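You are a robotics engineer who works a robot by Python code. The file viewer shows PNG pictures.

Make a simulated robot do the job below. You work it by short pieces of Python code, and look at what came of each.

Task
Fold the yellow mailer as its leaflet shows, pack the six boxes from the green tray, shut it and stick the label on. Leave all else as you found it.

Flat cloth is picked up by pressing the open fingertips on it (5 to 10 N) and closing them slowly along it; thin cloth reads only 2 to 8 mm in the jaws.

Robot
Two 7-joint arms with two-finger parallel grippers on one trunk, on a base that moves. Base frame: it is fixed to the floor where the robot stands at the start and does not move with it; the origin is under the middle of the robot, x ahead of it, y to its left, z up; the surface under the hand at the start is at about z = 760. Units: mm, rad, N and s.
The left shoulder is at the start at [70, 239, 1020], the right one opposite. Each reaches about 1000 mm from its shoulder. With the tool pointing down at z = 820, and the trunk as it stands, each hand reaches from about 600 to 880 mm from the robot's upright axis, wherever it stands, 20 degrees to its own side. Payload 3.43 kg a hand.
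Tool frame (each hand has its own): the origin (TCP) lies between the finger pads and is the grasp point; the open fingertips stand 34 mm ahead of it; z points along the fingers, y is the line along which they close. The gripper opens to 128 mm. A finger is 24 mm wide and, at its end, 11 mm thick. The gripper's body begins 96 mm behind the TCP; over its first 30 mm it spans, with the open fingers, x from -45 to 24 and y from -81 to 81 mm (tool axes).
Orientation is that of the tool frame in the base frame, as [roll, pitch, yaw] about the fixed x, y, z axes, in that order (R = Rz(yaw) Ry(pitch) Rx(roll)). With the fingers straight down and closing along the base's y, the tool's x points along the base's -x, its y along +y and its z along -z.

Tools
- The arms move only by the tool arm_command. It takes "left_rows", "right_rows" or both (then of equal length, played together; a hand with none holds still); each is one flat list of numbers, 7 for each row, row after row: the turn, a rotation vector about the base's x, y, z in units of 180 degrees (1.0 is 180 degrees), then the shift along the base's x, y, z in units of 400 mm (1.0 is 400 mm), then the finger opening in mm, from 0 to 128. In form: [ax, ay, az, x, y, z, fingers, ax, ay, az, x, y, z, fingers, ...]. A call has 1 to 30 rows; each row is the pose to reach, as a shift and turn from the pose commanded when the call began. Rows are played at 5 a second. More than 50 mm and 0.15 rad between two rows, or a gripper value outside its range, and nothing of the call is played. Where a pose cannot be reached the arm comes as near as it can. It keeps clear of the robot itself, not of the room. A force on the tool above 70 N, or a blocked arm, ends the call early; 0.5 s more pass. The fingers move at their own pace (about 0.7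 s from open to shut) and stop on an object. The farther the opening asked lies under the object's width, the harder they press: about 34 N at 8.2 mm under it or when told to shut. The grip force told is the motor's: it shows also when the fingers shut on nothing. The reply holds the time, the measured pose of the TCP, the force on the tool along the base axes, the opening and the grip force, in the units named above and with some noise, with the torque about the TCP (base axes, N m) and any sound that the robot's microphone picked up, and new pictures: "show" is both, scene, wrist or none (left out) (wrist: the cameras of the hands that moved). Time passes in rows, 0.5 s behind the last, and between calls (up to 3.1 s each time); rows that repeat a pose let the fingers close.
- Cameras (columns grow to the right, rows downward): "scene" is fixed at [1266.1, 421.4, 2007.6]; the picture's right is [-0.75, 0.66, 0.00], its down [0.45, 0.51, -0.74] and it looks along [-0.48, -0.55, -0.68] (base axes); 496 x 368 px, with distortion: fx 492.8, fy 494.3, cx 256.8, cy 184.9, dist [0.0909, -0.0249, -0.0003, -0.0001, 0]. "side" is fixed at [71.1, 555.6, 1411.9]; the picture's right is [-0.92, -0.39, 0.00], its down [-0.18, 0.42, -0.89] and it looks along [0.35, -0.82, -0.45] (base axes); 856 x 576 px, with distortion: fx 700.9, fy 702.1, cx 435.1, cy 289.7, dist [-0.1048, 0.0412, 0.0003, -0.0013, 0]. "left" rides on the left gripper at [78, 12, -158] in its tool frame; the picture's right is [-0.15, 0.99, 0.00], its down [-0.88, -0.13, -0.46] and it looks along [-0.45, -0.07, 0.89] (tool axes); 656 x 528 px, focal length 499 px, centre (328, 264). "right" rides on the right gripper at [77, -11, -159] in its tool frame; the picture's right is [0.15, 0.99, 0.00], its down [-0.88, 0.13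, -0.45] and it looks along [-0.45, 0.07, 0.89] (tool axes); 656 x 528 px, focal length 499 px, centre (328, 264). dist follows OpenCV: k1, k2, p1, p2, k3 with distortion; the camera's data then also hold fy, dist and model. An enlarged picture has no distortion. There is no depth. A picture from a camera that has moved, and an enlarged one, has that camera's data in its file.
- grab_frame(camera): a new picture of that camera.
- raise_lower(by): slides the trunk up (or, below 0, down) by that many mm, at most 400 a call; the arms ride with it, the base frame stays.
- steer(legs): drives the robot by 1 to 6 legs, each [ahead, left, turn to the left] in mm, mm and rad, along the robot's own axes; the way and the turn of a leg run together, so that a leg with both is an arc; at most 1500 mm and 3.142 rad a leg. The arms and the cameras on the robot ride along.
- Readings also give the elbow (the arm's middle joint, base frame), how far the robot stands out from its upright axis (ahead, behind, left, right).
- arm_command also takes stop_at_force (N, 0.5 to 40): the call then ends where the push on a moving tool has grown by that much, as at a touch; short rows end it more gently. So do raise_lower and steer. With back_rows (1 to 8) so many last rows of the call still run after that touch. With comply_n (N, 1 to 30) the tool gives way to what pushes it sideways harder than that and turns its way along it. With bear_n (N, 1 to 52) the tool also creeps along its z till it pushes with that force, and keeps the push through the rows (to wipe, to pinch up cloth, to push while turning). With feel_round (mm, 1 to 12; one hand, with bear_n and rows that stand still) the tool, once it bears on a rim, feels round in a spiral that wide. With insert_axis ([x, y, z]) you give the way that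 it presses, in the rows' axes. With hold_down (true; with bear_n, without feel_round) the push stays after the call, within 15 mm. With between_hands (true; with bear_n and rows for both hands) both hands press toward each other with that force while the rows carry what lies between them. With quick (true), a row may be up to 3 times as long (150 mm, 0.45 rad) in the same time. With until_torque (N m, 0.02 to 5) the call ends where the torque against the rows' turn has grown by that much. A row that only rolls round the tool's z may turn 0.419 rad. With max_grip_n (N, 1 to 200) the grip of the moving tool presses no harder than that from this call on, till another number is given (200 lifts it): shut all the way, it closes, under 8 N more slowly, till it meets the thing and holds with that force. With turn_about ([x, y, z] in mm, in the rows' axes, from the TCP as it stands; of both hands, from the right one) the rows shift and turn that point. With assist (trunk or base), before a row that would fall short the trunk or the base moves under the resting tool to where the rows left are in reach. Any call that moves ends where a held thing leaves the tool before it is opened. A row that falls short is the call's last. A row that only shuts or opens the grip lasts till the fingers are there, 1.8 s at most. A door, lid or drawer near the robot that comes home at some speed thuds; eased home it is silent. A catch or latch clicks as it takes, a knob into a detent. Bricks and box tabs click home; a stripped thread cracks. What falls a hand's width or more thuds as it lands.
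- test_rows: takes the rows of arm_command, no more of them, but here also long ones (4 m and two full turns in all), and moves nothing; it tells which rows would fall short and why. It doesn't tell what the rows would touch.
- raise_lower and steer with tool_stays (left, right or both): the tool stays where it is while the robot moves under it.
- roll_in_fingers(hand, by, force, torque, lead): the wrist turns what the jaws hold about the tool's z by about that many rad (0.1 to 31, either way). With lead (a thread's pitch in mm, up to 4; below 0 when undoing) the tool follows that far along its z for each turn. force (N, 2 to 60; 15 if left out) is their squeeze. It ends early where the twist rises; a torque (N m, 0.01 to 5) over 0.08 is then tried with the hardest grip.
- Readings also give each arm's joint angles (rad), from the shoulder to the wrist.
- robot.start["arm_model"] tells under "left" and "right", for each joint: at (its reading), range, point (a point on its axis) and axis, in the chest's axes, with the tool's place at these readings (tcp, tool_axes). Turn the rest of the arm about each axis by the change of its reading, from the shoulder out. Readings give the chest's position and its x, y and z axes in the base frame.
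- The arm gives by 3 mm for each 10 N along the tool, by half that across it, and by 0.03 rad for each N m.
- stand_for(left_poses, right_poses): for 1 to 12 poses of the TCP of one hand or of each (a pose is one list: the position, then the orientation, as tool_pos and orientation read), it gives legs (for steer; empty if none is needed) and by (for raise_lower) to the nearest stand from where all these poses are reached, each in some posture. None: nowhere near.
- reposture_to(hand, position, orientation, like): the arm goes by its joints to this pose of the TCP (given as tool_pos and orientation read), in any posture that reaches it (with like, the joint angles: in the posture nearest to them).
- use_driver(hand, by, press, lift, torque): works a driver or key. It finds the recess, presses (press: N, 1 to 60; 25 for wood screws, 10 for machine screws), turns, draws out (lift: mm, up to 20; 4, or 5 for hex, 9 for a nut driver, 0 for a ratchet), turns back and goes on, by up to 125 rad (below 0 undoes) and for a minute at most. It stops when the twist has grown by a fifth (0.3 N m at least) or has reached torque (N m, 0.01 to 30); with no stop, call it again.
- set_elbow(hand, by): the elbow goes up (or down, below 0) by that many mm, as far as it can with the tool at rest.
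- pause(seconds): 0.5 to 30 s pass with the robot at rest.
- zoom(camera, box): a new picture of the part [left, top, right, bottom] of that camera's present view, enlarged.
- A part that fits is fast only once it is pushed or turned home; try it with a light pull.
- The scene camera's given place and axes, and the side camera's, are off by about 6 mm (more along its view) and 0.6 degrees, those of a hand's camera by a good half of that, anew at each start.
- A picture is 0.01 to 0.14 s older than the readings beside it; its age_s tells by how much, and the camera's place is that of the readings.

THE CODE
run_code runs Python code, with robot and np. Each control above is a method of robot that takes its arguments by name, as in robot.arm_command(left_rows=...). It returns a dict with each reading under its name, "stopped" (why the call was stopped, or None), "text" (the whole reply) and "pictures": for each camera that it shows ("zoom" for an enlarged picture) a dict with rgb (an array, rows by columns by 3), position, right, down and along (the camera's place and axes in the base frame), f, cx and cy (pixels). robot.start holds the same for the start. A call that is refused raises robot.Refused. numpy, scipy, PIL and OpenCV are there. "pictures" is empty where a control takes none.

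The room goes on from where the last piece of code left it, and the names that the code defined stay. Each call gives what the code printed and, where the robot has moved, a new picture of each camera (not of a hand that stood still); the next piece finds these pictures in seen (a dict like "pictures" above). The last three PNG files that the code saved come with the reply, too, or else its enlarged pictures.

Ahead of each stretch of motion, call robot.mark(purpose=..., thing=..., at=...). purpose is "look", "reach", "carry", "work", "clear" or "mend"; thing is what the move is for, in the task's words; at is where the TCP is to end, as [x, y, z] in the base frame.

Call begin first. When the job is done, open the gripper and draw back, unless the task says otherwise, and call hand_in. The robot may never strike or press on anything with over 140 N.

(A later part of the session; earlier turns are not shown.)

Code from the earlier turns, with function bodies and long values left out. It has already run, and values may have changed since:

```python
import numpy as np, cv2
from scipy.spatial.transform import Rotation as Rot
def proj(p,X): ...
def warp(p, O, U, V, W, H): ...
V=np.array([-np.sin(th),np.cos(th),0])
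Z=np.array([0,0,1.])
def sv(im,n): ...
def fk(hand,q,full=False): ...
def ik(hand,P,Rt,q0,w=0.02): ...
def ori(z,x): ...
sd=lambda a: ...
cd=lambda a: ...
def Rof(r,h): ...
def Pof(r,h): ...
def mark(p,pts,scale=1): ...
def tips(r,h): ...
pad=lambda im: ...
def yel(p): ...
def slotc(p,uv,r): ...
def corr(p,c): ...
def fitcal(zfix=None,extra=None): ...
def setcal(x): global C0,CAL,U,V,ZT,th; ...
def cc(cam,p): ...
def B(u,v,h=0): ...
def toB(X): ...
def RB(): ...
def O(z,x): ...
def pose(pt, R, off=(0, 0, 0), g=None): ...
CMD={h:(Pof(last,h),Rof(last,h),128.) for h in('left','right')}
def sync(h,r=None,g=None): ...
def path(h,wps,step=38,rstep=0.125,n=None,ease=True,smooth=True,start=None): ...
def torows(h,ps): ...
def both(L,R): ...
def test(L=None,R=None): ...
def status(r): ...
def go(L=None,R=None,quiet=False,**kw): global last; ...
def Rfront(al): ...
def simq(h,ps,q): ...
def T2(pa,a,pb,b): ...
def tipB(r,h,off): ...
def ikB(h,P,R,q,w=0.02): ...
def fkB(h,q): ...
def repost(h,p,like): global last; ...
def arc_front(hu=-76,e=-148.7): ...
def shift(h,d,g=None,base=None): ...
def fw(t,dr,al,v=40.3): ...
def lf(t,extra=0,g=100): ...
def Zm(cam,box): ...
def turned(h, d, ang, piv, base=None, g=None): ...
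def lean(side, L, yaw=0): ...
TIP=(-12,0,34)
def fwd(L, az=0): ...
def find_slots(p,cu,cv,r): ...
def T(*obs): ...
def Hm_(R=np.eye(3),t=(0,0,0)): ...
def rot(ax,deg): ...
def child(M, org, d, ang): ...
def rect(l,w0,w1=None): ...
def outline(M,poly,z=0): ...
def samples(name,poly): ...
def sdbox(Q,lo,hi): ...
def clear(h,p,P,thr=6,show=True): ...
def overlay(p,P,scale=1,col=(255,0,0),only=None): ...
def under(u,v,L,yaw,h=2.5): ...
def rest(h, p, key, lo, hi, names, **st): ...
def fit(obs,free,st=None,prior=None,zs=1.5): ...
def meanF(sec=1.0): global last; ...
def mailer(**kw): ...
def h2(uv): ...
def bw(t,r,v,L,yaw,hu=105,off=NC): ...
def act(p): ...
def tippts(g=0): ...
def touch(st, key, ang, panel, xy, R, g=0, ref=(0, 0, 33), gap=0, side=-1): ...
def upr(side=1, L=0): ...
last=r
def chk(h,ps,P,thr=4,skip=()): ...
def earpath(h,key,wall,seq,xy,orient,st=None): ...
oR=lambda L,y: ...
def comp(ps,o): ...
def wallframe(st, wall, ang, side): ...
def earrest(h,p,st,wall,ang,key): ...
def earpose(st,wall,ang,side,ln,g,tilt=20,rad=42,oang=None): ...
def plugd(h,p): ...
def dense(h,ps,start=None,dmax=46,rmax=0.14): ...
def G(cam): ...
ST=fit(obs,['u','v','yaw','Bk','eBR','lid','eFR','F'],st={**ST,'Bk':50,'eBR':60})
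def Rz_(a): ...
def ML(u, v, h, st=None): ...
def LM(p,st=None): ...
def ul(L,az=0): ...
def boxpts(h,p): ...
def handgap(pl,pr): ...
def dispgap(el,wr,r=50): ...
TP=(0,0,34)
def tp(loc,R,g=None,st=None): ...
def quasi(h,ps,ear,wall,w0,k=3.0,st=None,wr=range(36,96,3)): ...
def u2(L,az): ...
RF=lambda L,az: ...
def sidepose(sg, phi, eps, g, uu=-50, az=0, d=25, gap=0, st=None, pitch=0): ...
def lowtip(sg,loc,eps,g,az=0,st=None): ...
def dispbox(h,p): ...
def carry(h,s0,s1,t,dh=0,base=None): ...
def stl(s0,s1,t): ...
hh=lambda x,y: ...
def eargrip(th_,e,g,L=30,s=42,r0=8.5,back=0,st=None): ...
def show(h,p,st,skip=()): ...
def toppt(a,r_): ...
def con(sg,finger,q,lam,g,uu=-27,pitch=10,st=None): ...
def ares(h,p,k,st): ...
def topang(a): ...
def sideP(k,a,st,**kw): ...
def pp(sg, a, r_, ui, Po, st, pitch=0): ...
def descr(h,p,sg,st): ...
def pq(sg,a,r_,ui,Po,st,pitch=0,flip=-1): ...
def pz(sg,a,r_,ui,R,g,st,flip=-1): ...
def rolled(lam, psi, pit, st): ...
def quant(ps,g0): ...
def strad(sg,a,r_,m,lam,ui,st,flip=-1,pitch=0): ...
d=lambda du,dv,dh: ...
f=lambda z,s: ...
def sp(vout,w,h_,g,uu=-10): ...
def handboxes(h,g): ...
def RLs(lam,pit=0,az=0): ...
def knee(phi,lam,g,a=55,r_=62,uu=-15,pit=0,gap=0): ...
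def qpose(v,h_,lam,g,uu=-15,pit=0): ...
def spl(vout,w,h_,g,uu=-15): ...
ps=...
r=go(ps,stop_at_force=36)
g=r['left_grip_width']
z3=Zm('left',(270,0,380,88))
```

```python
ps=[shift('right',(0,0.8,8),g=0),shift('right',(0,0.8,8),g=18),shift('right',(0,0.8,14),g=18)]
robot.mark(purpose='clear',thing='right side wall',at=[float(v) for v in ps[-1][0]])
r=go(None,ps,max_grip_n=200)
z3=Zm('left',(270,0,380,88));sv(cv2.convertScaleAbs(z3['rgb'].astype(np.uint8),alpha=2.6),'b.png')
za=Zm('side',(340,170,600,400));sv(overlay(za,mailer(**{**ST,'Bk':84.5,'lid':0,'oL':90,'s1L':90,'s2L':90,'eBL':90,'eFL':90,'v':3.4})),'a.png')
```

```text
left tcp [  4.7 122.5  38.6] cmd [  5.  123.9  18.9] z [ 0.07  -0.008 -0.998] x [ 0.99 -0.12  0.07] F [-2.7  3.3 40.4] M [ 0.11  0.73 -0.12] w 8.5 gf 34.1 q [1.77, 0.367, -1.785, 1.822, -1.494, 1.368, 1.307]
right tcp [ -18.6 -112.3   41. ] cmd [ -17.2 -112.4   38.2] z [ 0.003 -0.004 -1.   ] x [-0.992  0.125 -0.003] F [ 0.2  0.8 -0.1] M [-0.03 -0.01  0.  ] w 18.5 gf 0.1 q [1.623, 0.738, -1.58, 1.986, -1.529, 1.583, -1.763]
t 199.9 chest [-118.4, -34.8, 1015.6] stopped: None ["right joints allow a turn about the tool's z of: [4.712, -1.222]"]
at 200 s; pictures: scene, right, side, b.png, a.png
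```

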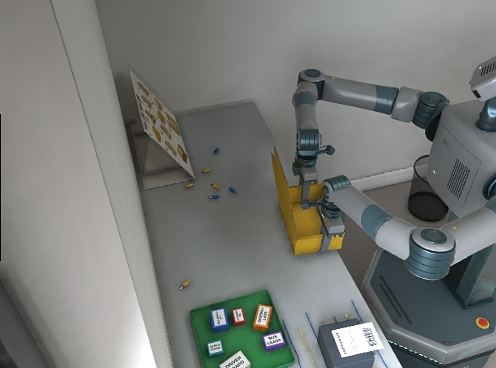

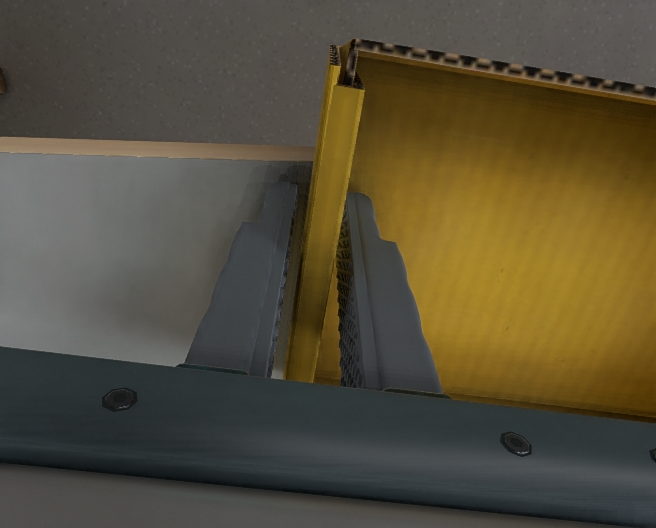

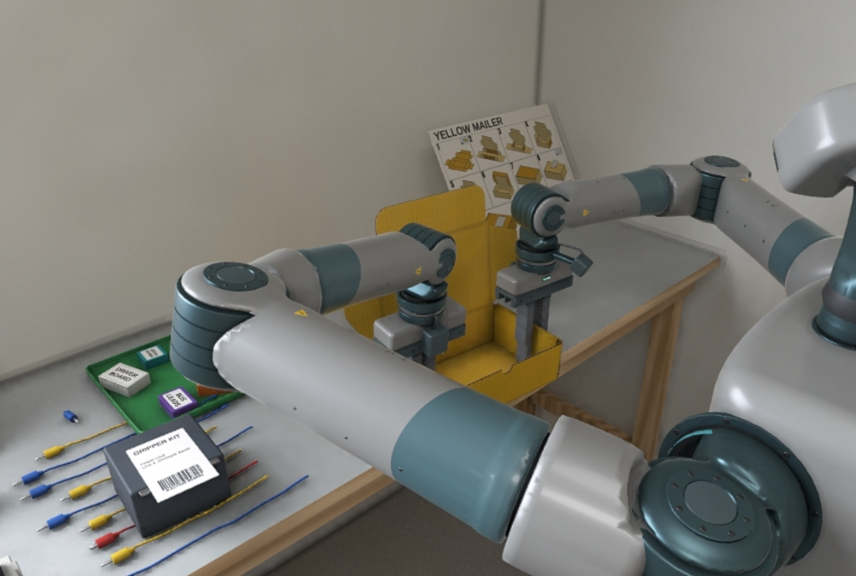

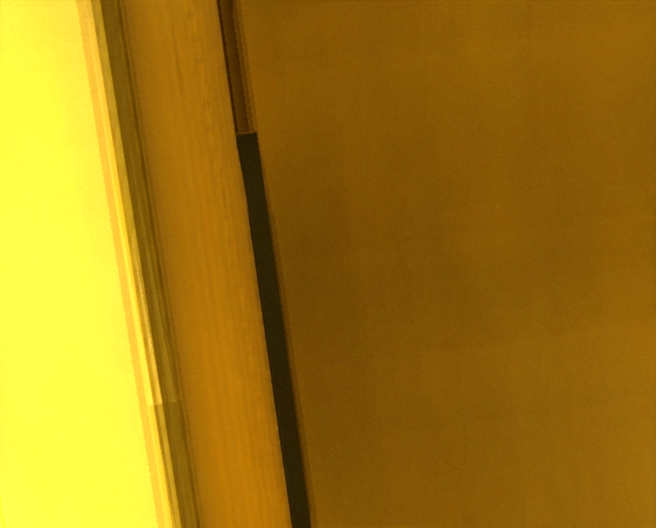

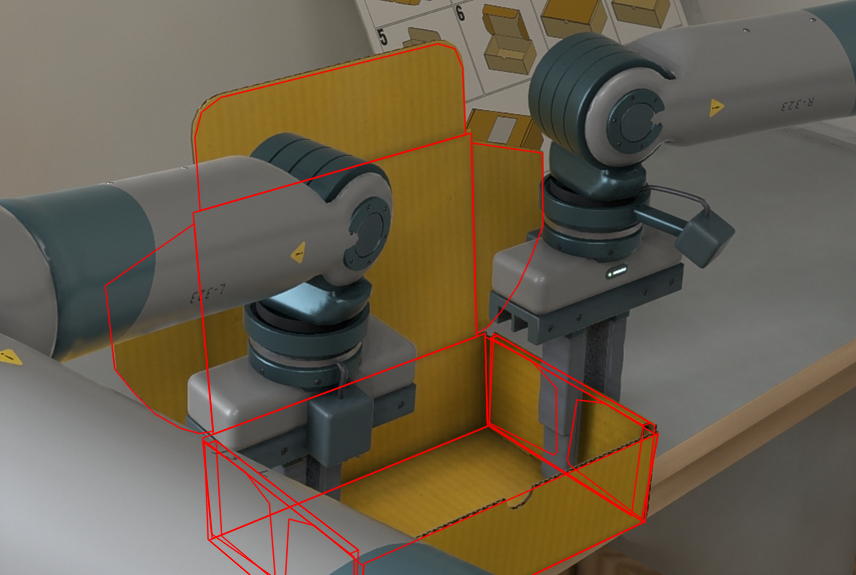

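```python
ST.update(Bk=84.7,lid=0,oL=90,s1L=90,s2L=90,eBL=90,eFL=90,F=87)
def Rback(lam,az): return Rz_(ST['yaw']+az)@upr(-1,lam)@Rot.from_rotvec([0,0,np.pi]).as_matrix()
RP=Rback(66,-16);print((RB().T@Rz_(-ST['yaw'])@RP).round(2))
pP=pose(ML(34,113.3,84),RP,(0,-10,32),0)
Lnow=(Pof(last,'left'),Rof(last,'left'),9)
sync('right')
w=[shift('right',(0,0,50),g=18),pose(ML(-5,-100,100),Rback(8,0),TP,14),pose(ML(12,-10,108),Rback(38,-8),TP,0),pose(ML(28,80,104),Rback(60,-15),TP,0),pP]
pr=quant(path('right',w,step=34),18);P=mailer(**ST)
print(len(pr),[handgap(Lnow,p) for p in pr],chk('right',pr,P,7))
for o in simq('right',pr,last['right_joint angles'])[::3]: print(o)
t=test(None,pr)
```

```text
[[-0.96  0.11  0.25]
 [ 0.28  0.39  0.88]
 [-0.    0.91 -0.41]]
14 [73.0, 76.0, 94.0, 99.0, 99.0, 83.0, 64.0, 47.0, 28.0, 13.0, 6.0, 3.0, 0.0, -1.0] [(0, [('eFR', 'f+', 6.2), ('eFR', 'F+', 6.4), ('oR', 'f-', 6.1), ('oR', 'F-', 6.1), ('sR', 'F+', 2.8), ('sR', 'F-', 6.1), ('iR', 'f+', 2.6), ('iR', 'F+', 2.8)]), (1, [('eFR', 'f+', 6.2), ('oR', 'f-', 6.2), ('sR', 'f+', 2.7), ('sR', 'f-', 6.2), ('iR', 'f+', 2.6)]), (13, [('oL', 'f-', 4.9), ('sL', 'f-', 4.1), ('iL', 'f-', 4.1)])]
(array([ 1.67,  0.74, -1.6 ,  1.97, -1.49,  1.58, -1.77]), np.float64(0.0), array([-159., -420.,  291.]), array([ -19., -111.,  296.]))
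(array([ 1.78,  0.78, -1.55,  1.93, -1.33,  1.49, -1.84]), np.float64(0.0), array([-175., -433.,  325.]), array([ -14., -138.,  366.]))
(array([ 1.67,  0.84, -1.48,  1.97, -1.34,  1.19, -1.79]), np.float64(0.0), array([-188., -454.,  292.]), array([ -21., -164.,  340.]))
(array([ 1.53,  0.85, -1.43,  2.03, -1.48,  0.84, -1.67]), np.float64(0.0), array([-190., -457.,  250.]), array([ -34., -160.,  288.]))
(array([ 1.34,  0.76, -1.38,  2.05, -1.86,  0.56, -1.41]), np.float64(0.0), array([-172., -429.,  187.]), array([ -40., -119.,  215.]))
every row is in reach
at 200 s; pictures: scene, side
```

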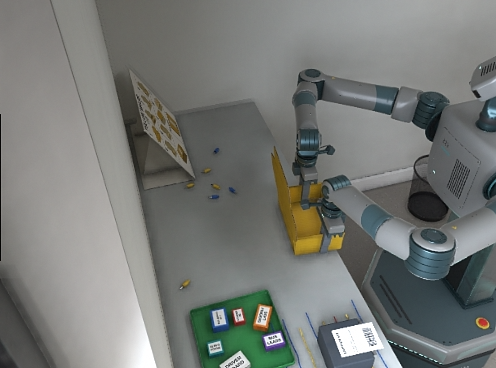

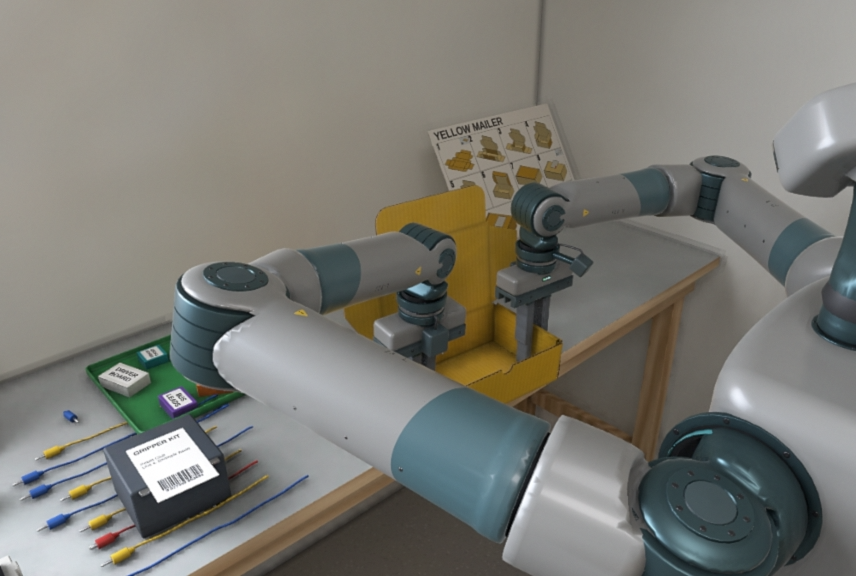

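```python
res=[]
Pk={k:P[k] for k in('lid','Bk','dR','F','oR','sR','iR','flap')}
for lam in(70,75,80):
  for az in(-12,-17,-22,-28):
    for uu in(40,48,56):
        p=pose(ML(uu,113.3,78),Rback(lam,az),(0,-10,32),0)
        c=clear('right',p,Pk,60);c=[x for x in c if x[0]!='table'];m=min(c,key=lambda x:x[2])
        res.append((min(handgap(Lnow,p),m[2]),lam,az,uu,handgap(Lnow,p),m))
for x in sorted(res,key=lambda x:-x[0])[:6]: print(x)
```

```text
(9.5, 75, -22, 56, 11.0, ('lid', 'conn', 9.5))
(8.1, 70, -22, 56, 10.0, ('lid', 'conn', 8.1))
(7.0, 75, -17, 40, 7.0, ('lid', 'conn', 11.7))
(7.0, 75, -22, 40, 7.0, ('F', 'body', 17.7))
(6.0, 75, -22, 48, 6.0, ('lid', 'conn', 17.5))
(6.0, 75, -28, 48, 6.0, ('F', 'body', 8.0))
at 200 s; pictures: none, as the robot has not moved
```

```python
w=[shift('right',(0,0,50),g=18),pose(ML(-5,-100,100),Rback(8,0),TP,14),pose(ML(22,-5,100),Rback(48,-14),TP,0)]
pr=quant(path('right',w,step=34),18);print([round(p[2]) for p in pr],[handgap(Lnow,p) for p in pr],chk('right',pr[3:],P,7))
robot.mark(purpose='mend',thing='left inner wall (press its top)',at=[float(v) for v in pr[-1][0]])
r=go(None,pr);r_=G('right');sv(overlay(r_,mailer(**ST)),'c.png')
ims=[]
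for uu in(40,-40):
    c=proj(r_,B(*ML(uu,112,6)));print(c);z=Zm('right',(c[0]-55,c[1]-44,c[0]+55,c[1]+44));ims.append(cv2.convertScaleAbs(z['rgb'].astype(np.uint8),alpha=2))
sv(np.hstack(ims),'a.png')
```

```text
[18, 18, 18, 13, 13, 9, 9, 5, 5, 1, 1] [73.0, 76.0, 93.0, 99.0, 102.0, 91.0, 77.0, 66.0, 53.0, 46.0, 42.0] []
left tcp [ 10.6 136.9  38.4] cmd [  5.  123.9  18.9] z [ 0.068 -0.099 -0.993] x [ 0.995 -0.069  0.075] F [-1.   3.1  5.4] M [ 0.21  0.37 -0.07] w 8.6 gf 33.9 q [1.747, 0.447, -1.763, 1.857, -1.503, 1.307, 1.316]
right tcp [  4.4 -95.5 135.8] cmd [  4.4 -95.5 135.8] z [ 0.073  0.284 -0.956] x [-0.981  0.191 -0.018] F [0.3 0.6 0.4] M [-0.09 -0.01 -0.04] w 19.2 gf 0.1 q [1.655, 0.827, -1.386, 1.946, -1.379, 1.482, -1.801]
t 201.9 chest [-113.9, -33.3, 1017.6] stopped: stopped in row 8 (right hand): the force on the tool passed its limit at 75 N (the readings are from after the stop); the commanded pose is now the measured one ["right joints allow a turn about the tool's z of: [4.887, -1.222]", 'stops so far: 1, the hardest at 75 N', 'stopped in row 8 (right hand): the force on the tool passed its limit at 75 N (the readings are from after the stop); the commanded pose is now the measured one']
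[545.92596979 183.89328873]
[582.86490205  66.91588236]
at 202 s; hardest force stop 75 N; pictures: scene, right, left, side, c.png, a.png
```

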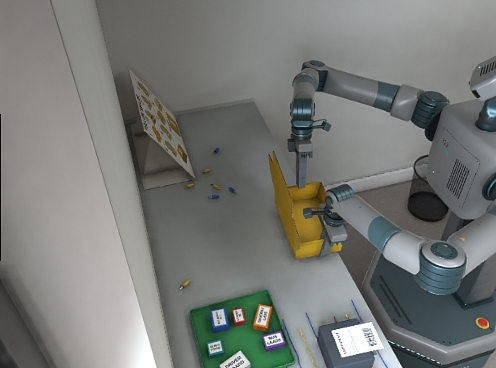

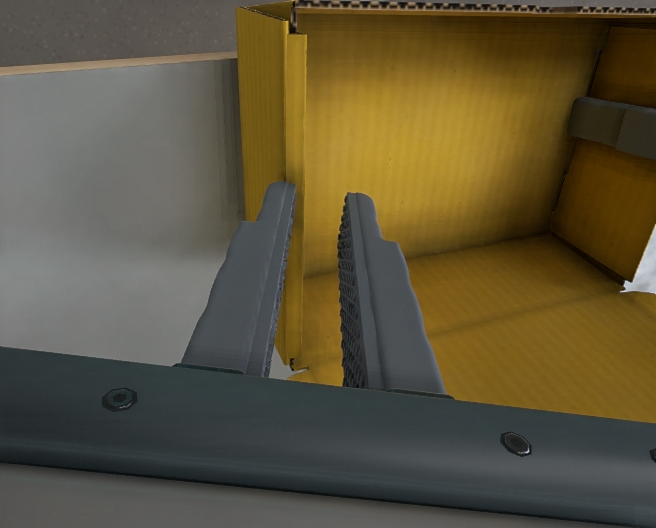

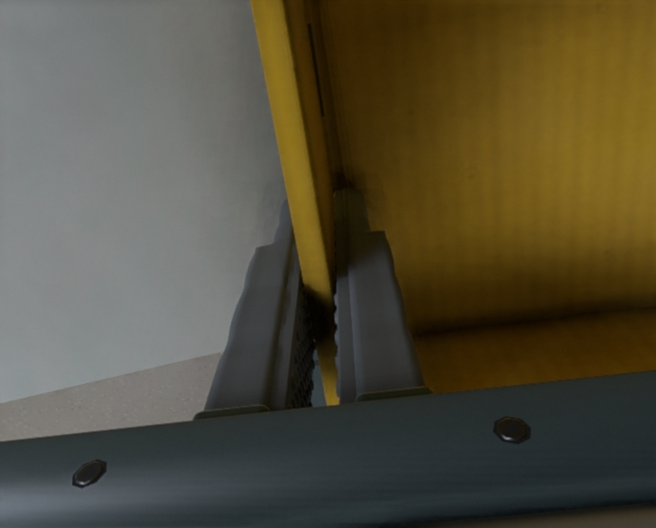

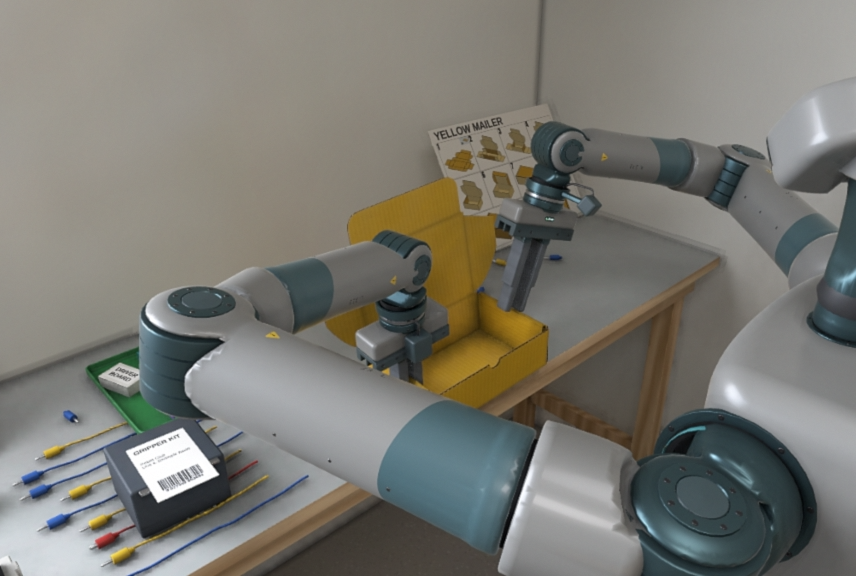

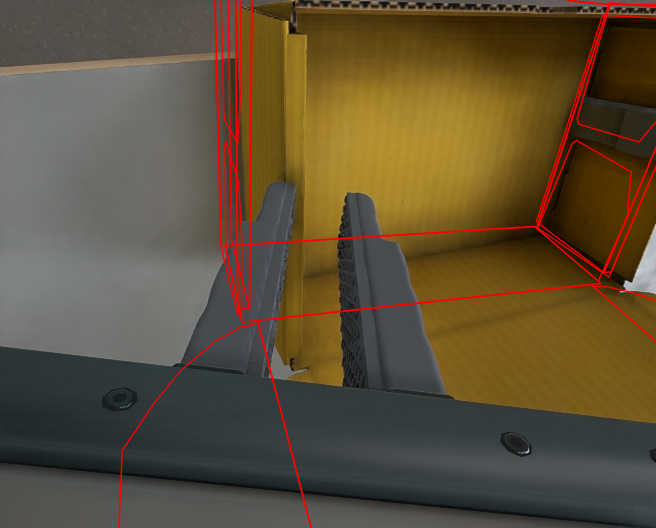

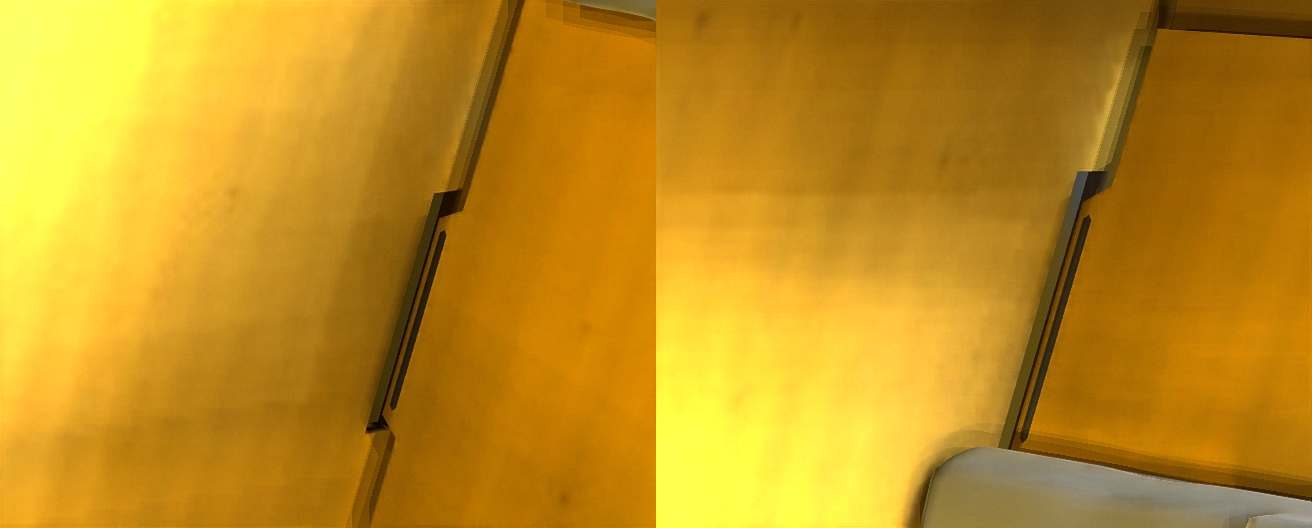

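```python
sync('left');sync('right')
za=Zm('side',(400,270,580,420));sv(f(za,(691,576)),'a.png')
z3=Zm('side',(470,315,560,382));sv(f(z3,(774,576)),'b.png')
zc=Zm('scene',(255,160,365,270));sv(f(zc,(576,576)),'c.png');print(last['text'][-900:])
```

```text
1.763, 1.857, -1.503, 1.307, 1.316]
left_elbow: [464.0, 151.3, 1080.9]
right_tool_pos: [335.6, -422.2, 895.4]
right_orientation: [2.845, 0.018, 2.539]
right_contact_force: [0.5, 0.4, 0.4]
right_moment: [-0.09, 0.03, -0.04]
right_grip_width: 19.2
right_grip_force: 0.1
right_joint angles: [1.655, 0.827, -1.386, 1.946, -1.379, 1.482, -1.801]
right_elbow: [23.5, -675.9, 1053.8]
right joints allow a turn about the tool's z of: [4.887, -1.222]
trunk travel left (down, up): [-500.0, 440.0]
robot x, y, heading: [-121.0, -35.3, -0.4]
stands out: [667.0, 299.0, 467.0, 608.0]
chest position: [-113.9, -33.3, 1017.6]
chest axes: [[0.9198, -0.3923, -0.0045], [0.3923, 0.9198, -0.001], [0.0045, -0.0009, 1.0]]
stops so far: 1, the hardest at 75 N
stopped in row 8 (right hand): the force on the tool passed its limit at 75 N (the readings are from after the stop); the commanded pose is now the measured one
at 202 s; pictures: a.png, b.png, c.png
```

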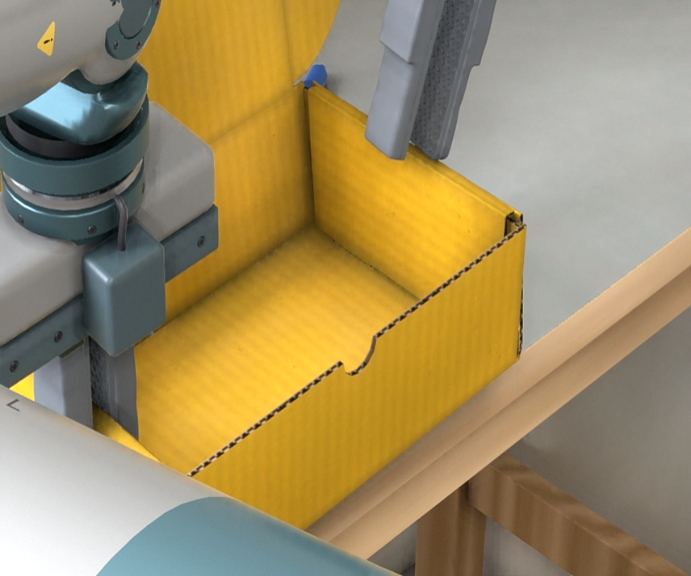

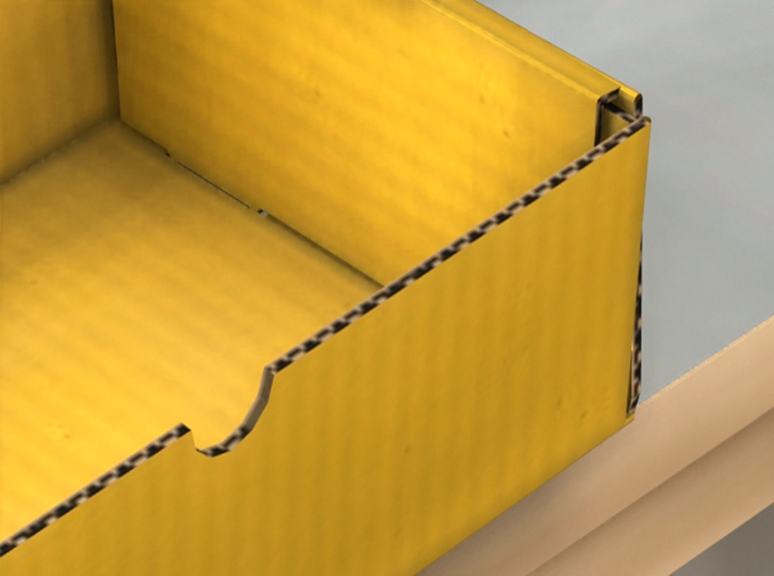

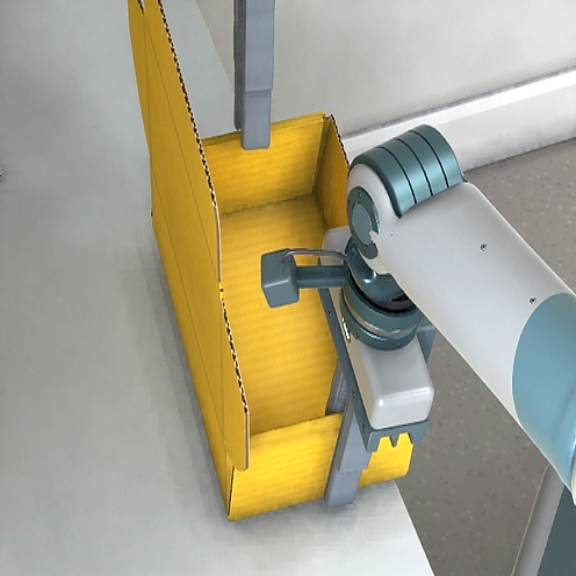

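```python
SB={**ST,'u':120.0,'v':25.0,'yaw':0.0,'Bk':85,'F':86}
def Rp(pit,st=SB): return Rz_(st['yaw'])@Rot.from_rotvec(V*np.radians(-pit)).as_matrix()@upr(1,0)
def Rr(lam,az,roll,st=SB): return Rz_(st['yaw']+az)@upr(-1,lam)@Rot.from_rotvec([0,0,np.radians(roll)]).as_matrix()
Pk={k:v for k,v in mailer(**SB).items() if k in('lid','Bk','dR','F','oR','sR','iR','flap')}
res=[]
for pit in(4,20):
  pL=pose(ML(-26,117.45,4,SB),Rp(pit),TIP,9)
  for roll,off in((180,(0,-10,32)),(-90,(-12,0,34))):
    for lam in(60,68,76):
      for az in(-8,-14,-20):
        for uu in(15,28,42):
            p=pose(ML(uu,114,78,SB),Rr(lam,az,roll),off,0)
            c=[x for x in clear('right',p,Pk,80) if x[0]!='table'];m=min(c,key=lambda x:x[2]);hg=handgap(pL,p)
            res.append((min(hg,2*m[2]),pit,roll,lam,az,uu,hg,m))
for pit in(4,20):
    for x in sorted([x for x in res if x[1]==pit],key=lambda x:-x[0])[:4]: print(x)
print((RB().T@Rr(68,0,-90)).round(2))
```

```text
(10.0, 4, 180, 76, -14, 28, 10.0, ('lid', 'conn', 14.9))
(10.0, 4, 180, 76, -20, 28, 10.0, ('F', 'body', 13.0))
(9.0, 4, 180, 76, -8, 15, 9.0, ('lid', 'conn', 11.5))
(8.0, 4, 180, 76, -20, 42, 8.0, ('lid', 'conn', 17.5))
(29.8, 20, 180, 76, -14, 28, 32.0, ('lid', 'conn', 14.9))
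(29.0, 20, 180, 68, -14, 28, 29.0, ('lid', 'conn', 15.2))
(29.0, 20, 180, 76, -20, 42, 29.0, ('lid', 'conn', 17.5))
(27.0, 20, 180, 60, -14, 28, 27.0, ('lid', 'conn', 13.5))
[[ 0.    1.    0.  ]
 [ 0.37 -0.    0.93]
 [ 0.93 -0.   -0.37]]
at 202 s; pictures: none, as the robot has not moved
```

```python
Lm=pose(ML(-16.3+8,117.45+10,39.7,{**ST,'v':3.85}),Rp(4.2,{**ST,'yaw':-4.5}),(0,0,0),0)
Lt=pose(ML(-16.3,117.45,39.7,SB),Rp(4.2),(0,0,0),0)
pl=path('left',[Lm,Lt],step=20,rstep=0.05);print(len(pl))
robot.mark(purpose='carry',thing='yellow mailer (square onto the table)',at=[float(v) for v in pl[-1][0]])
r=go(pl,stop_at_force=None) if False else go(pl)
ST=dict(SB);P=mailer(**ST)
za=Zm('side',(280,170,560,420));zc=Zm('scene',(200,140,360,290));r_=G('right')
sv(overlay(za,P),'a.png');sv(overlay(zc,P,2),'b.png');sv(overlay(r_,P),'c.png')
```

```text
9
left tcp [103.5 138.5  37.7] cmd [103.7 142.4  39.7] z [ 0.065  0.002 -0.998] x [ 0.998 -0.015  0.065] F [-2.1 -0.5  2.5] M [-0.36  0.3  -0.14] w 8.5 gf 33.5 q [1.73, 0.323, -1.777, 1.487, -1.47, 1.401, 1.126]
right tcp [  3.  -99.2 136.5] cmd [  4.4 -95.5 135.8] z [ 0.079  0.303 -0.95 ] x [-0.979  0.203 -0.017] F [ 0.5  0.2 -0.1] M [ 0.   -0.01  0.03] w 19.2 gf 0.0 q [1.646, 0.841, -1.381, 1.957, -1.379, 1.463, -1.796]
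t 204.1 chest [-115.5, -36.8, 1018.4] stopped: None ["left joints allow a turn about the tool's z of: [4.014, -1.92]", 'stops so far: 1, the hardest at 75 N']
at 204 s; pictures: scene, right, left, side, a.png, b.png, c.png
```

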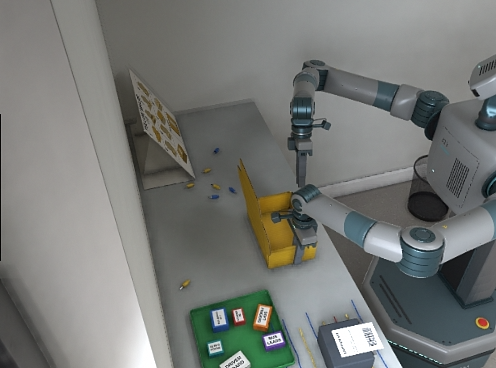

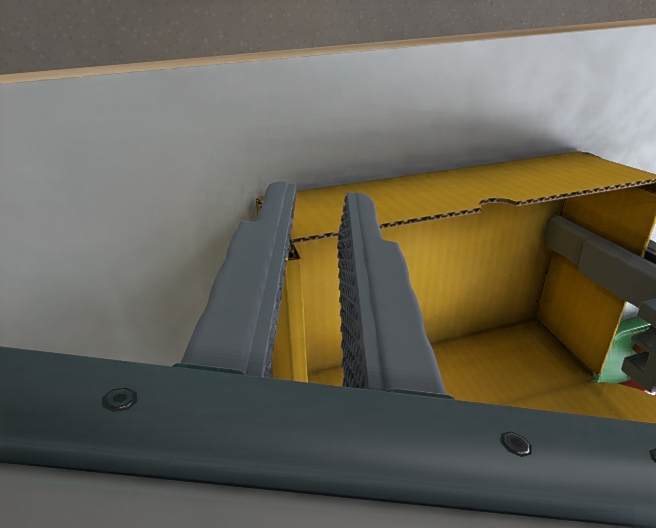

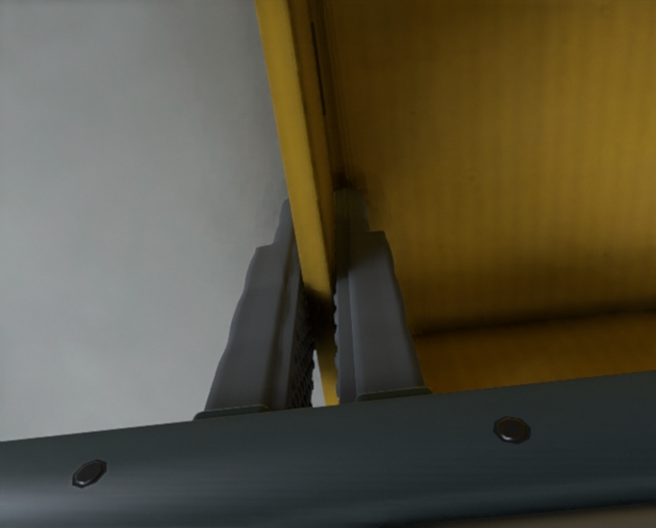

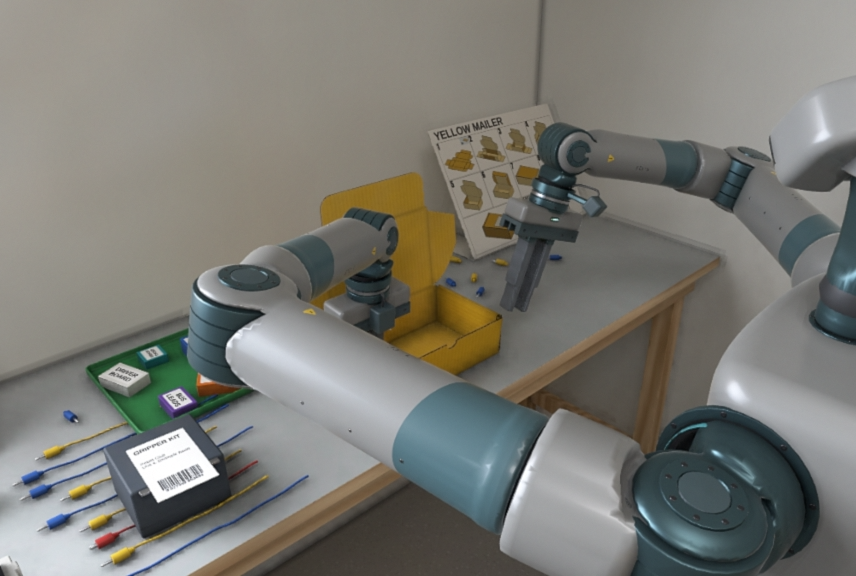

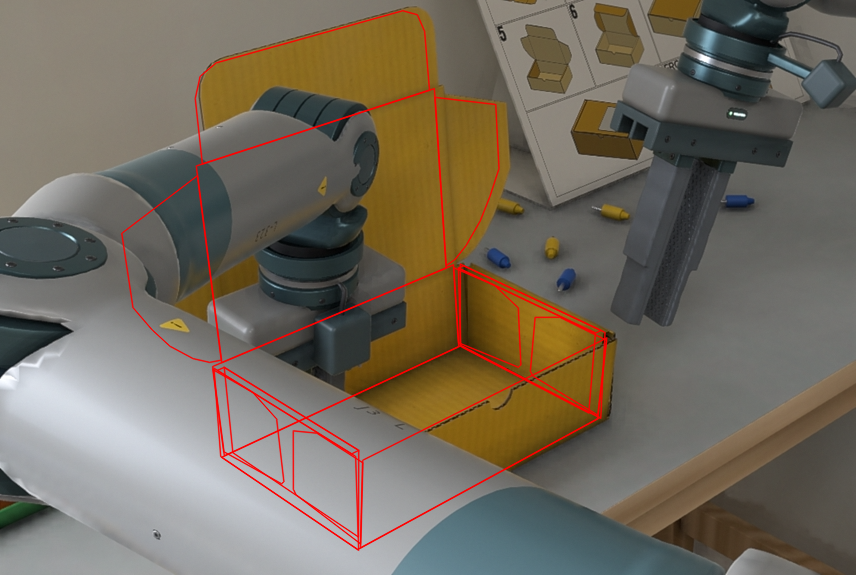

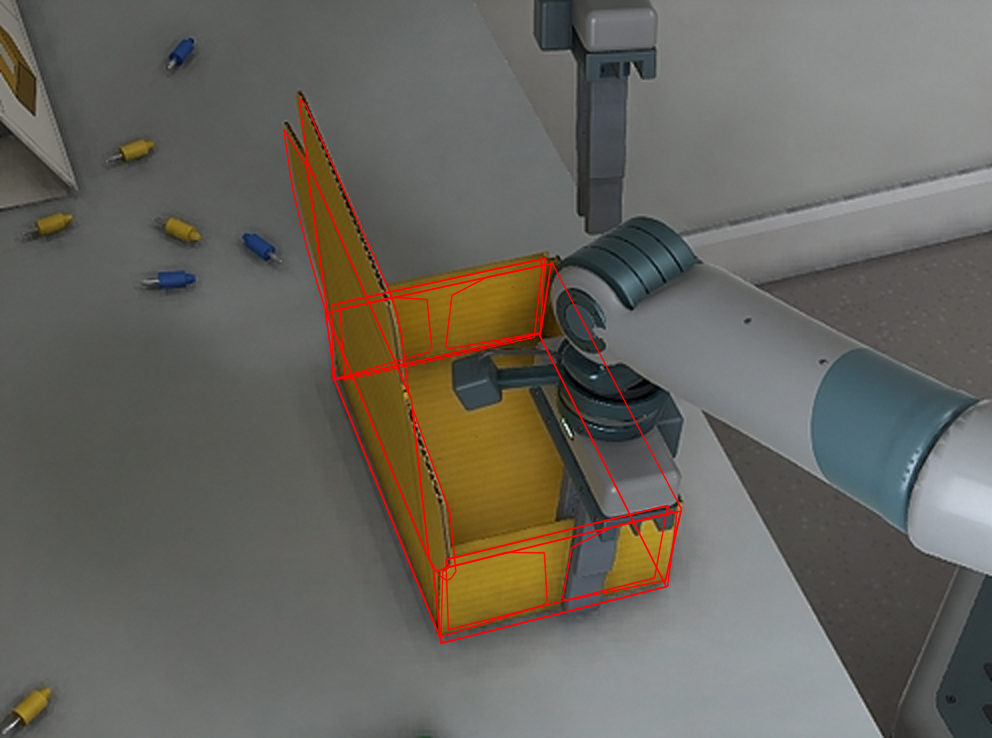

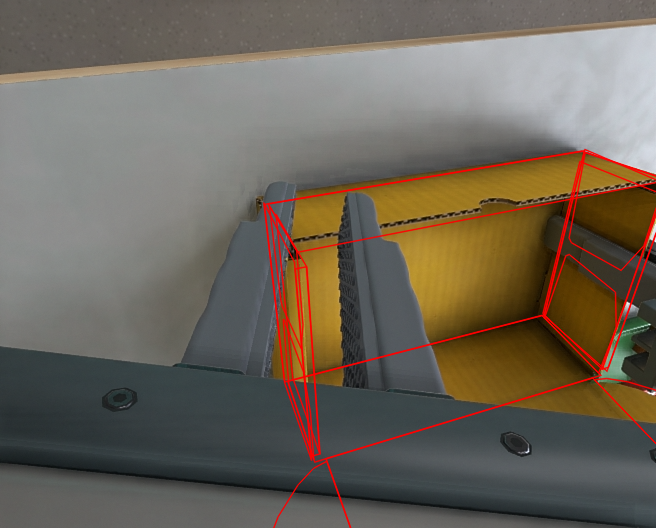

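```python
ST.update(u=118.0,v=21.0,yaw=-0.8);sync('left');sync('right')
c0=toB(CMD['left'][0]+CMD['left'][1]@np.array(TIP));print(c0)
pl=[(CMD['left'][0]-Z*2,CMD['left'][1],7.5)]+[pose((c0[0],c0[1],c0[2]-dz),Rp(pit,ST),TIP,7.5) for pit,dz in((7,3.5),(11,4),(15,4.5),(18.5,4.5),(20,4.5))]
RP=Rr(66,-15,180,ST);RO=(0,-10,32)
pP=pose(ML(28,114,86),RP,RO,0)
w=[pose(ML(-40,-60,112),Rr(30,-10,180,ST),TP,8),pose(ML(10,55,108),Rr(56,-15,180,ST),TP,0),pose(ML(26,106,96),RP,RO,0),pP]
pr=quant(path('right',w,step=32),19);pr[-1]=(pr[-1][0],pr[-1][1],0);P=mailer(**ST)
print([round(p[2]) for p in pr],[handgap(pl[min(i,5)],p) for i,p in enumerate(pr)],chk('right',pr,P,10));t=robot.test_rows(**both(pl,pr));print(t['text'])
```

```text
[ 93.75964163 138.76735235   3.00154272]
[2, 2, 7, 7, 7, 3, 3, 3, 3, 3, 0] [130.0, 109.0, 89.0, 71.0, 48.0, 31.0, 27.0, 29.0, 30.0, 30.0, 30.0] [(10, [('oL', 'f-', 7.1), ('sL', 'f-', 6.8), ('iL', 'f-', 6.8)])]
every row is in reach
at 204 s; pictures: scene, side
```

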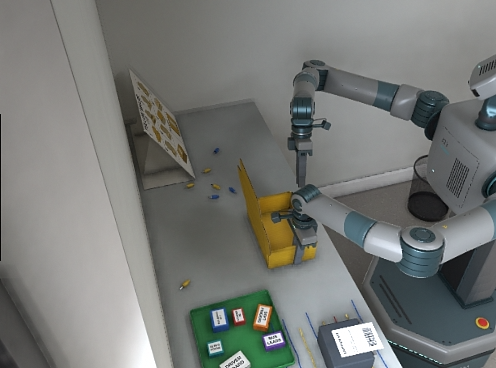

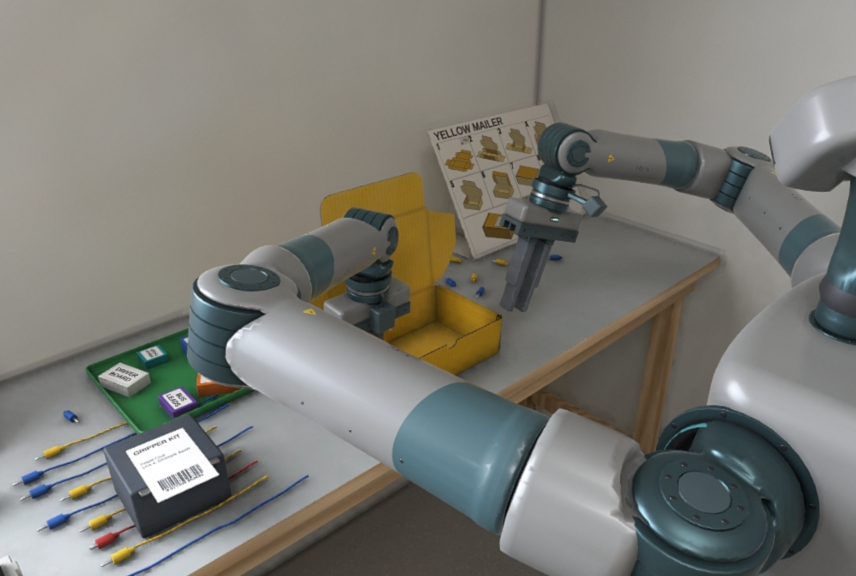

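```python
pr=[(p[0],p[1],0) for p in path('right',w,n=13)]
robot.mark(purpose='mend',thing='left inner wall (press its top)',at=[float(v) for v in pr[-1][0]])
r=go(pl,pr);print(LM(tipB(r,'right',RO)).round(1),LM(tipB(r,'left',TIP)).round(1))
r_=G('right');l_=G('left');sv(np.hstack([overlay(l_,P),overlay(r_,P)]),'c.png')
c=proj(r_,B(*ML(40,112,6)));print(c);z=Zm('right',(c[0]-55,c[1]-44,c[0]+55,c[1]+44));sv(cv2.convertScaleAbs(z['rgb'].astype(np.uint8),alpha=2),'a.png')
```

```text
left tcp [ 93.6 136.8  39.6] cmd [ 93.4 138.8  34.6] z [ 0.348  0.002 -0.938] x [ 0.938 -0.008  0.348] F [1.4 1.1 9.7] M [-0.17  0.09 -0.06] w 9.0 gf 5.9 q [1.773, 0.382, -1.848, 1.775, -1.789, 1.272, 1.431]
right tcp [139.8 110.6 108.2] cmd [140.7 110.4 108.2] z [ 0.246  0.877 -0.413] x [-0.963  0.269 -0.002] F [ 0.1 -0.9  0.6] M [-0.    0.01 -0.05] w 0.0 gf 24.6 q [1.234, 0.546, -1.183, 1.613, -1.412, 0.703, -2.058]
t 207.9 chest [-115.9, -34.7, 1021.5] stopped: None ["left joints allow a turn about the tool's z of: [4.363, -1.571]", "right joints allow a turn about the tool's z of: [6.283, -0.873]", 'stops so far: 1, the hardest at 75 N']
[ 27.  114.1  85.9] [-25.5 115.6   3.6]
[146.12407764 190.47942684]
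at 208 s; pictures: scene, right, left, side, c.png, a.png
```

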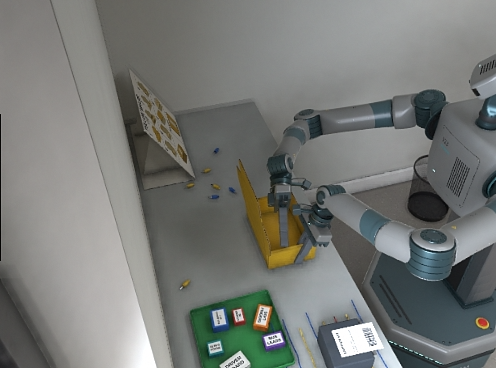

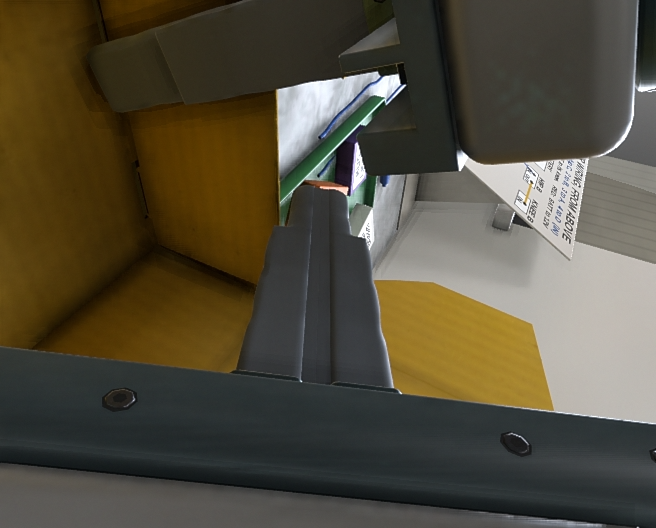

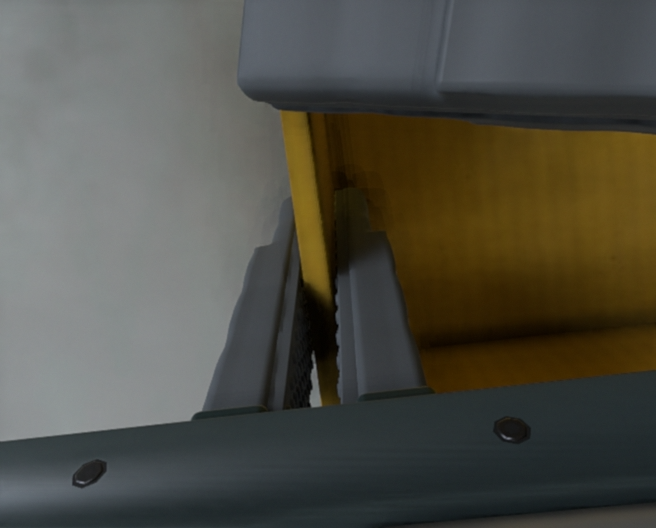

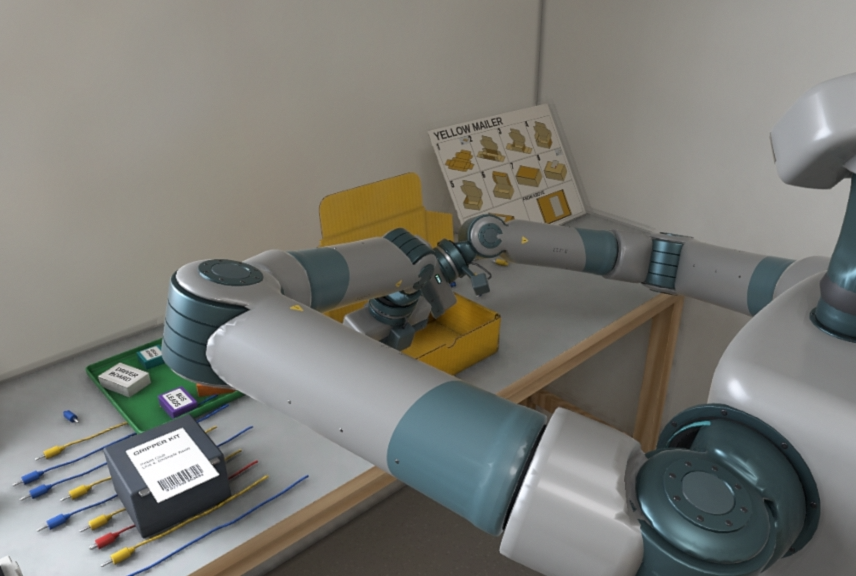

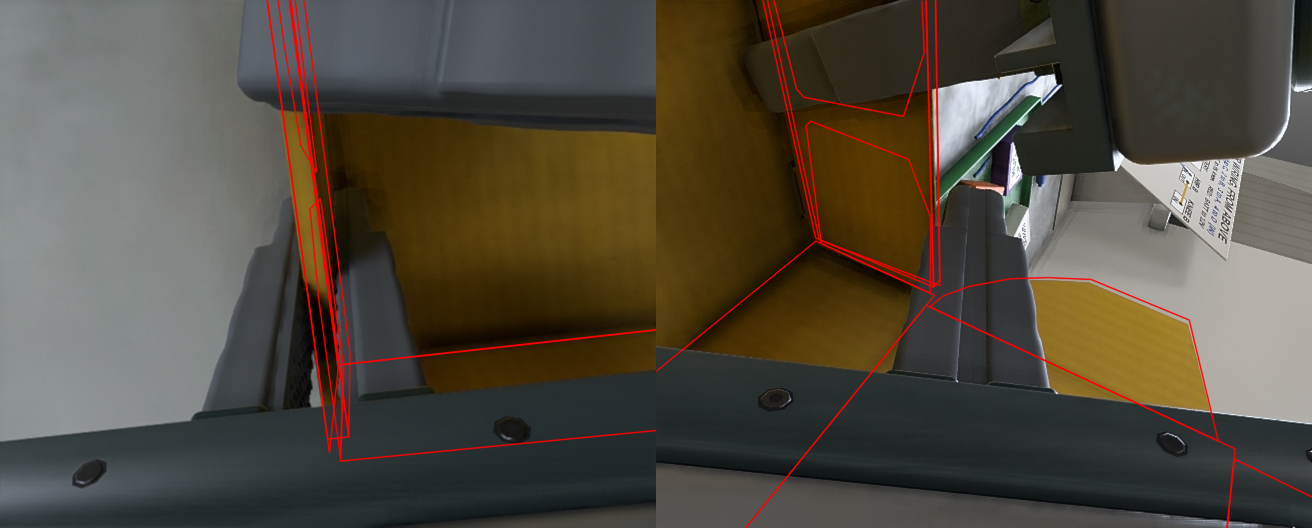

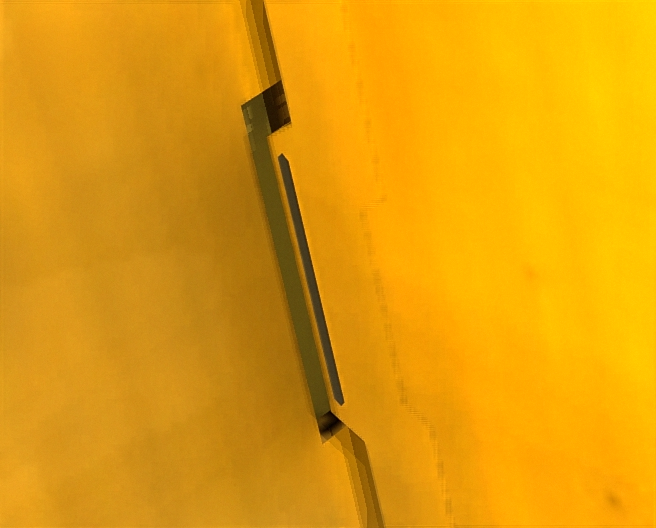

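```python
ps=[shift('right',(0,-2,-dz)) for dz in(5,10,15,20,24,27)]
robot.mark(purpose='work',thing='left inner wall (press its top down)',at=[float(v) for v in shift('right',(0,-2,-10))[0]])
r=go(None,ps,stop_at_force=33);print(LM(tipB(r,'right',RO)).round(1))
r_=G('right');c=proj(r_,B(*ML(40,110,5)));z=Zm('right',(c[0]-55,c[1]-44,c[0]+55,c[1]+44));sv(cv2.convertScaleAbs(z['rgb'].astype(np.uint8),alpha=1.6),'a.png')
```

```text
left tcp [ 93.4 136.9  39.6] cmd [ 93.4 138.8  34.6] z [ 0.349  0.001 -0.937] x [ 0.937 -0.01   0.349] F [3.4 2.4 9.3] M [-0.2  -0.01 -0.14] w 9.3 gf 6.8 q [1.77, 0.382, -1.85, 1.77, -1.791, 1.269, 1.426]
right tcp [139.7 105.7  96.1] cmd [140.7 108.4  81.2] z [ 0.253  0.89  -0.379] x [-0.963  0.271 -0.006] F [-1.9 -2.7 26.6] M [0.71 0.08 0.09] w 0.0 gf 23.8 q [1.183, 0.55, -1.161, 1.602, -1.386, 0.677, -2.124]
t 209.4 chest [-119.1, -35.3, 1022.3] stopped: None ["right joints allow a turn about the tool's z of: [6.283, -0.873]", 'heard: click, click', 'stops so far: 1, the hardest at 75 N']
[ 27.3 109.9  74.7]
at 209 s; pictures: scene, right, side, a.png
```

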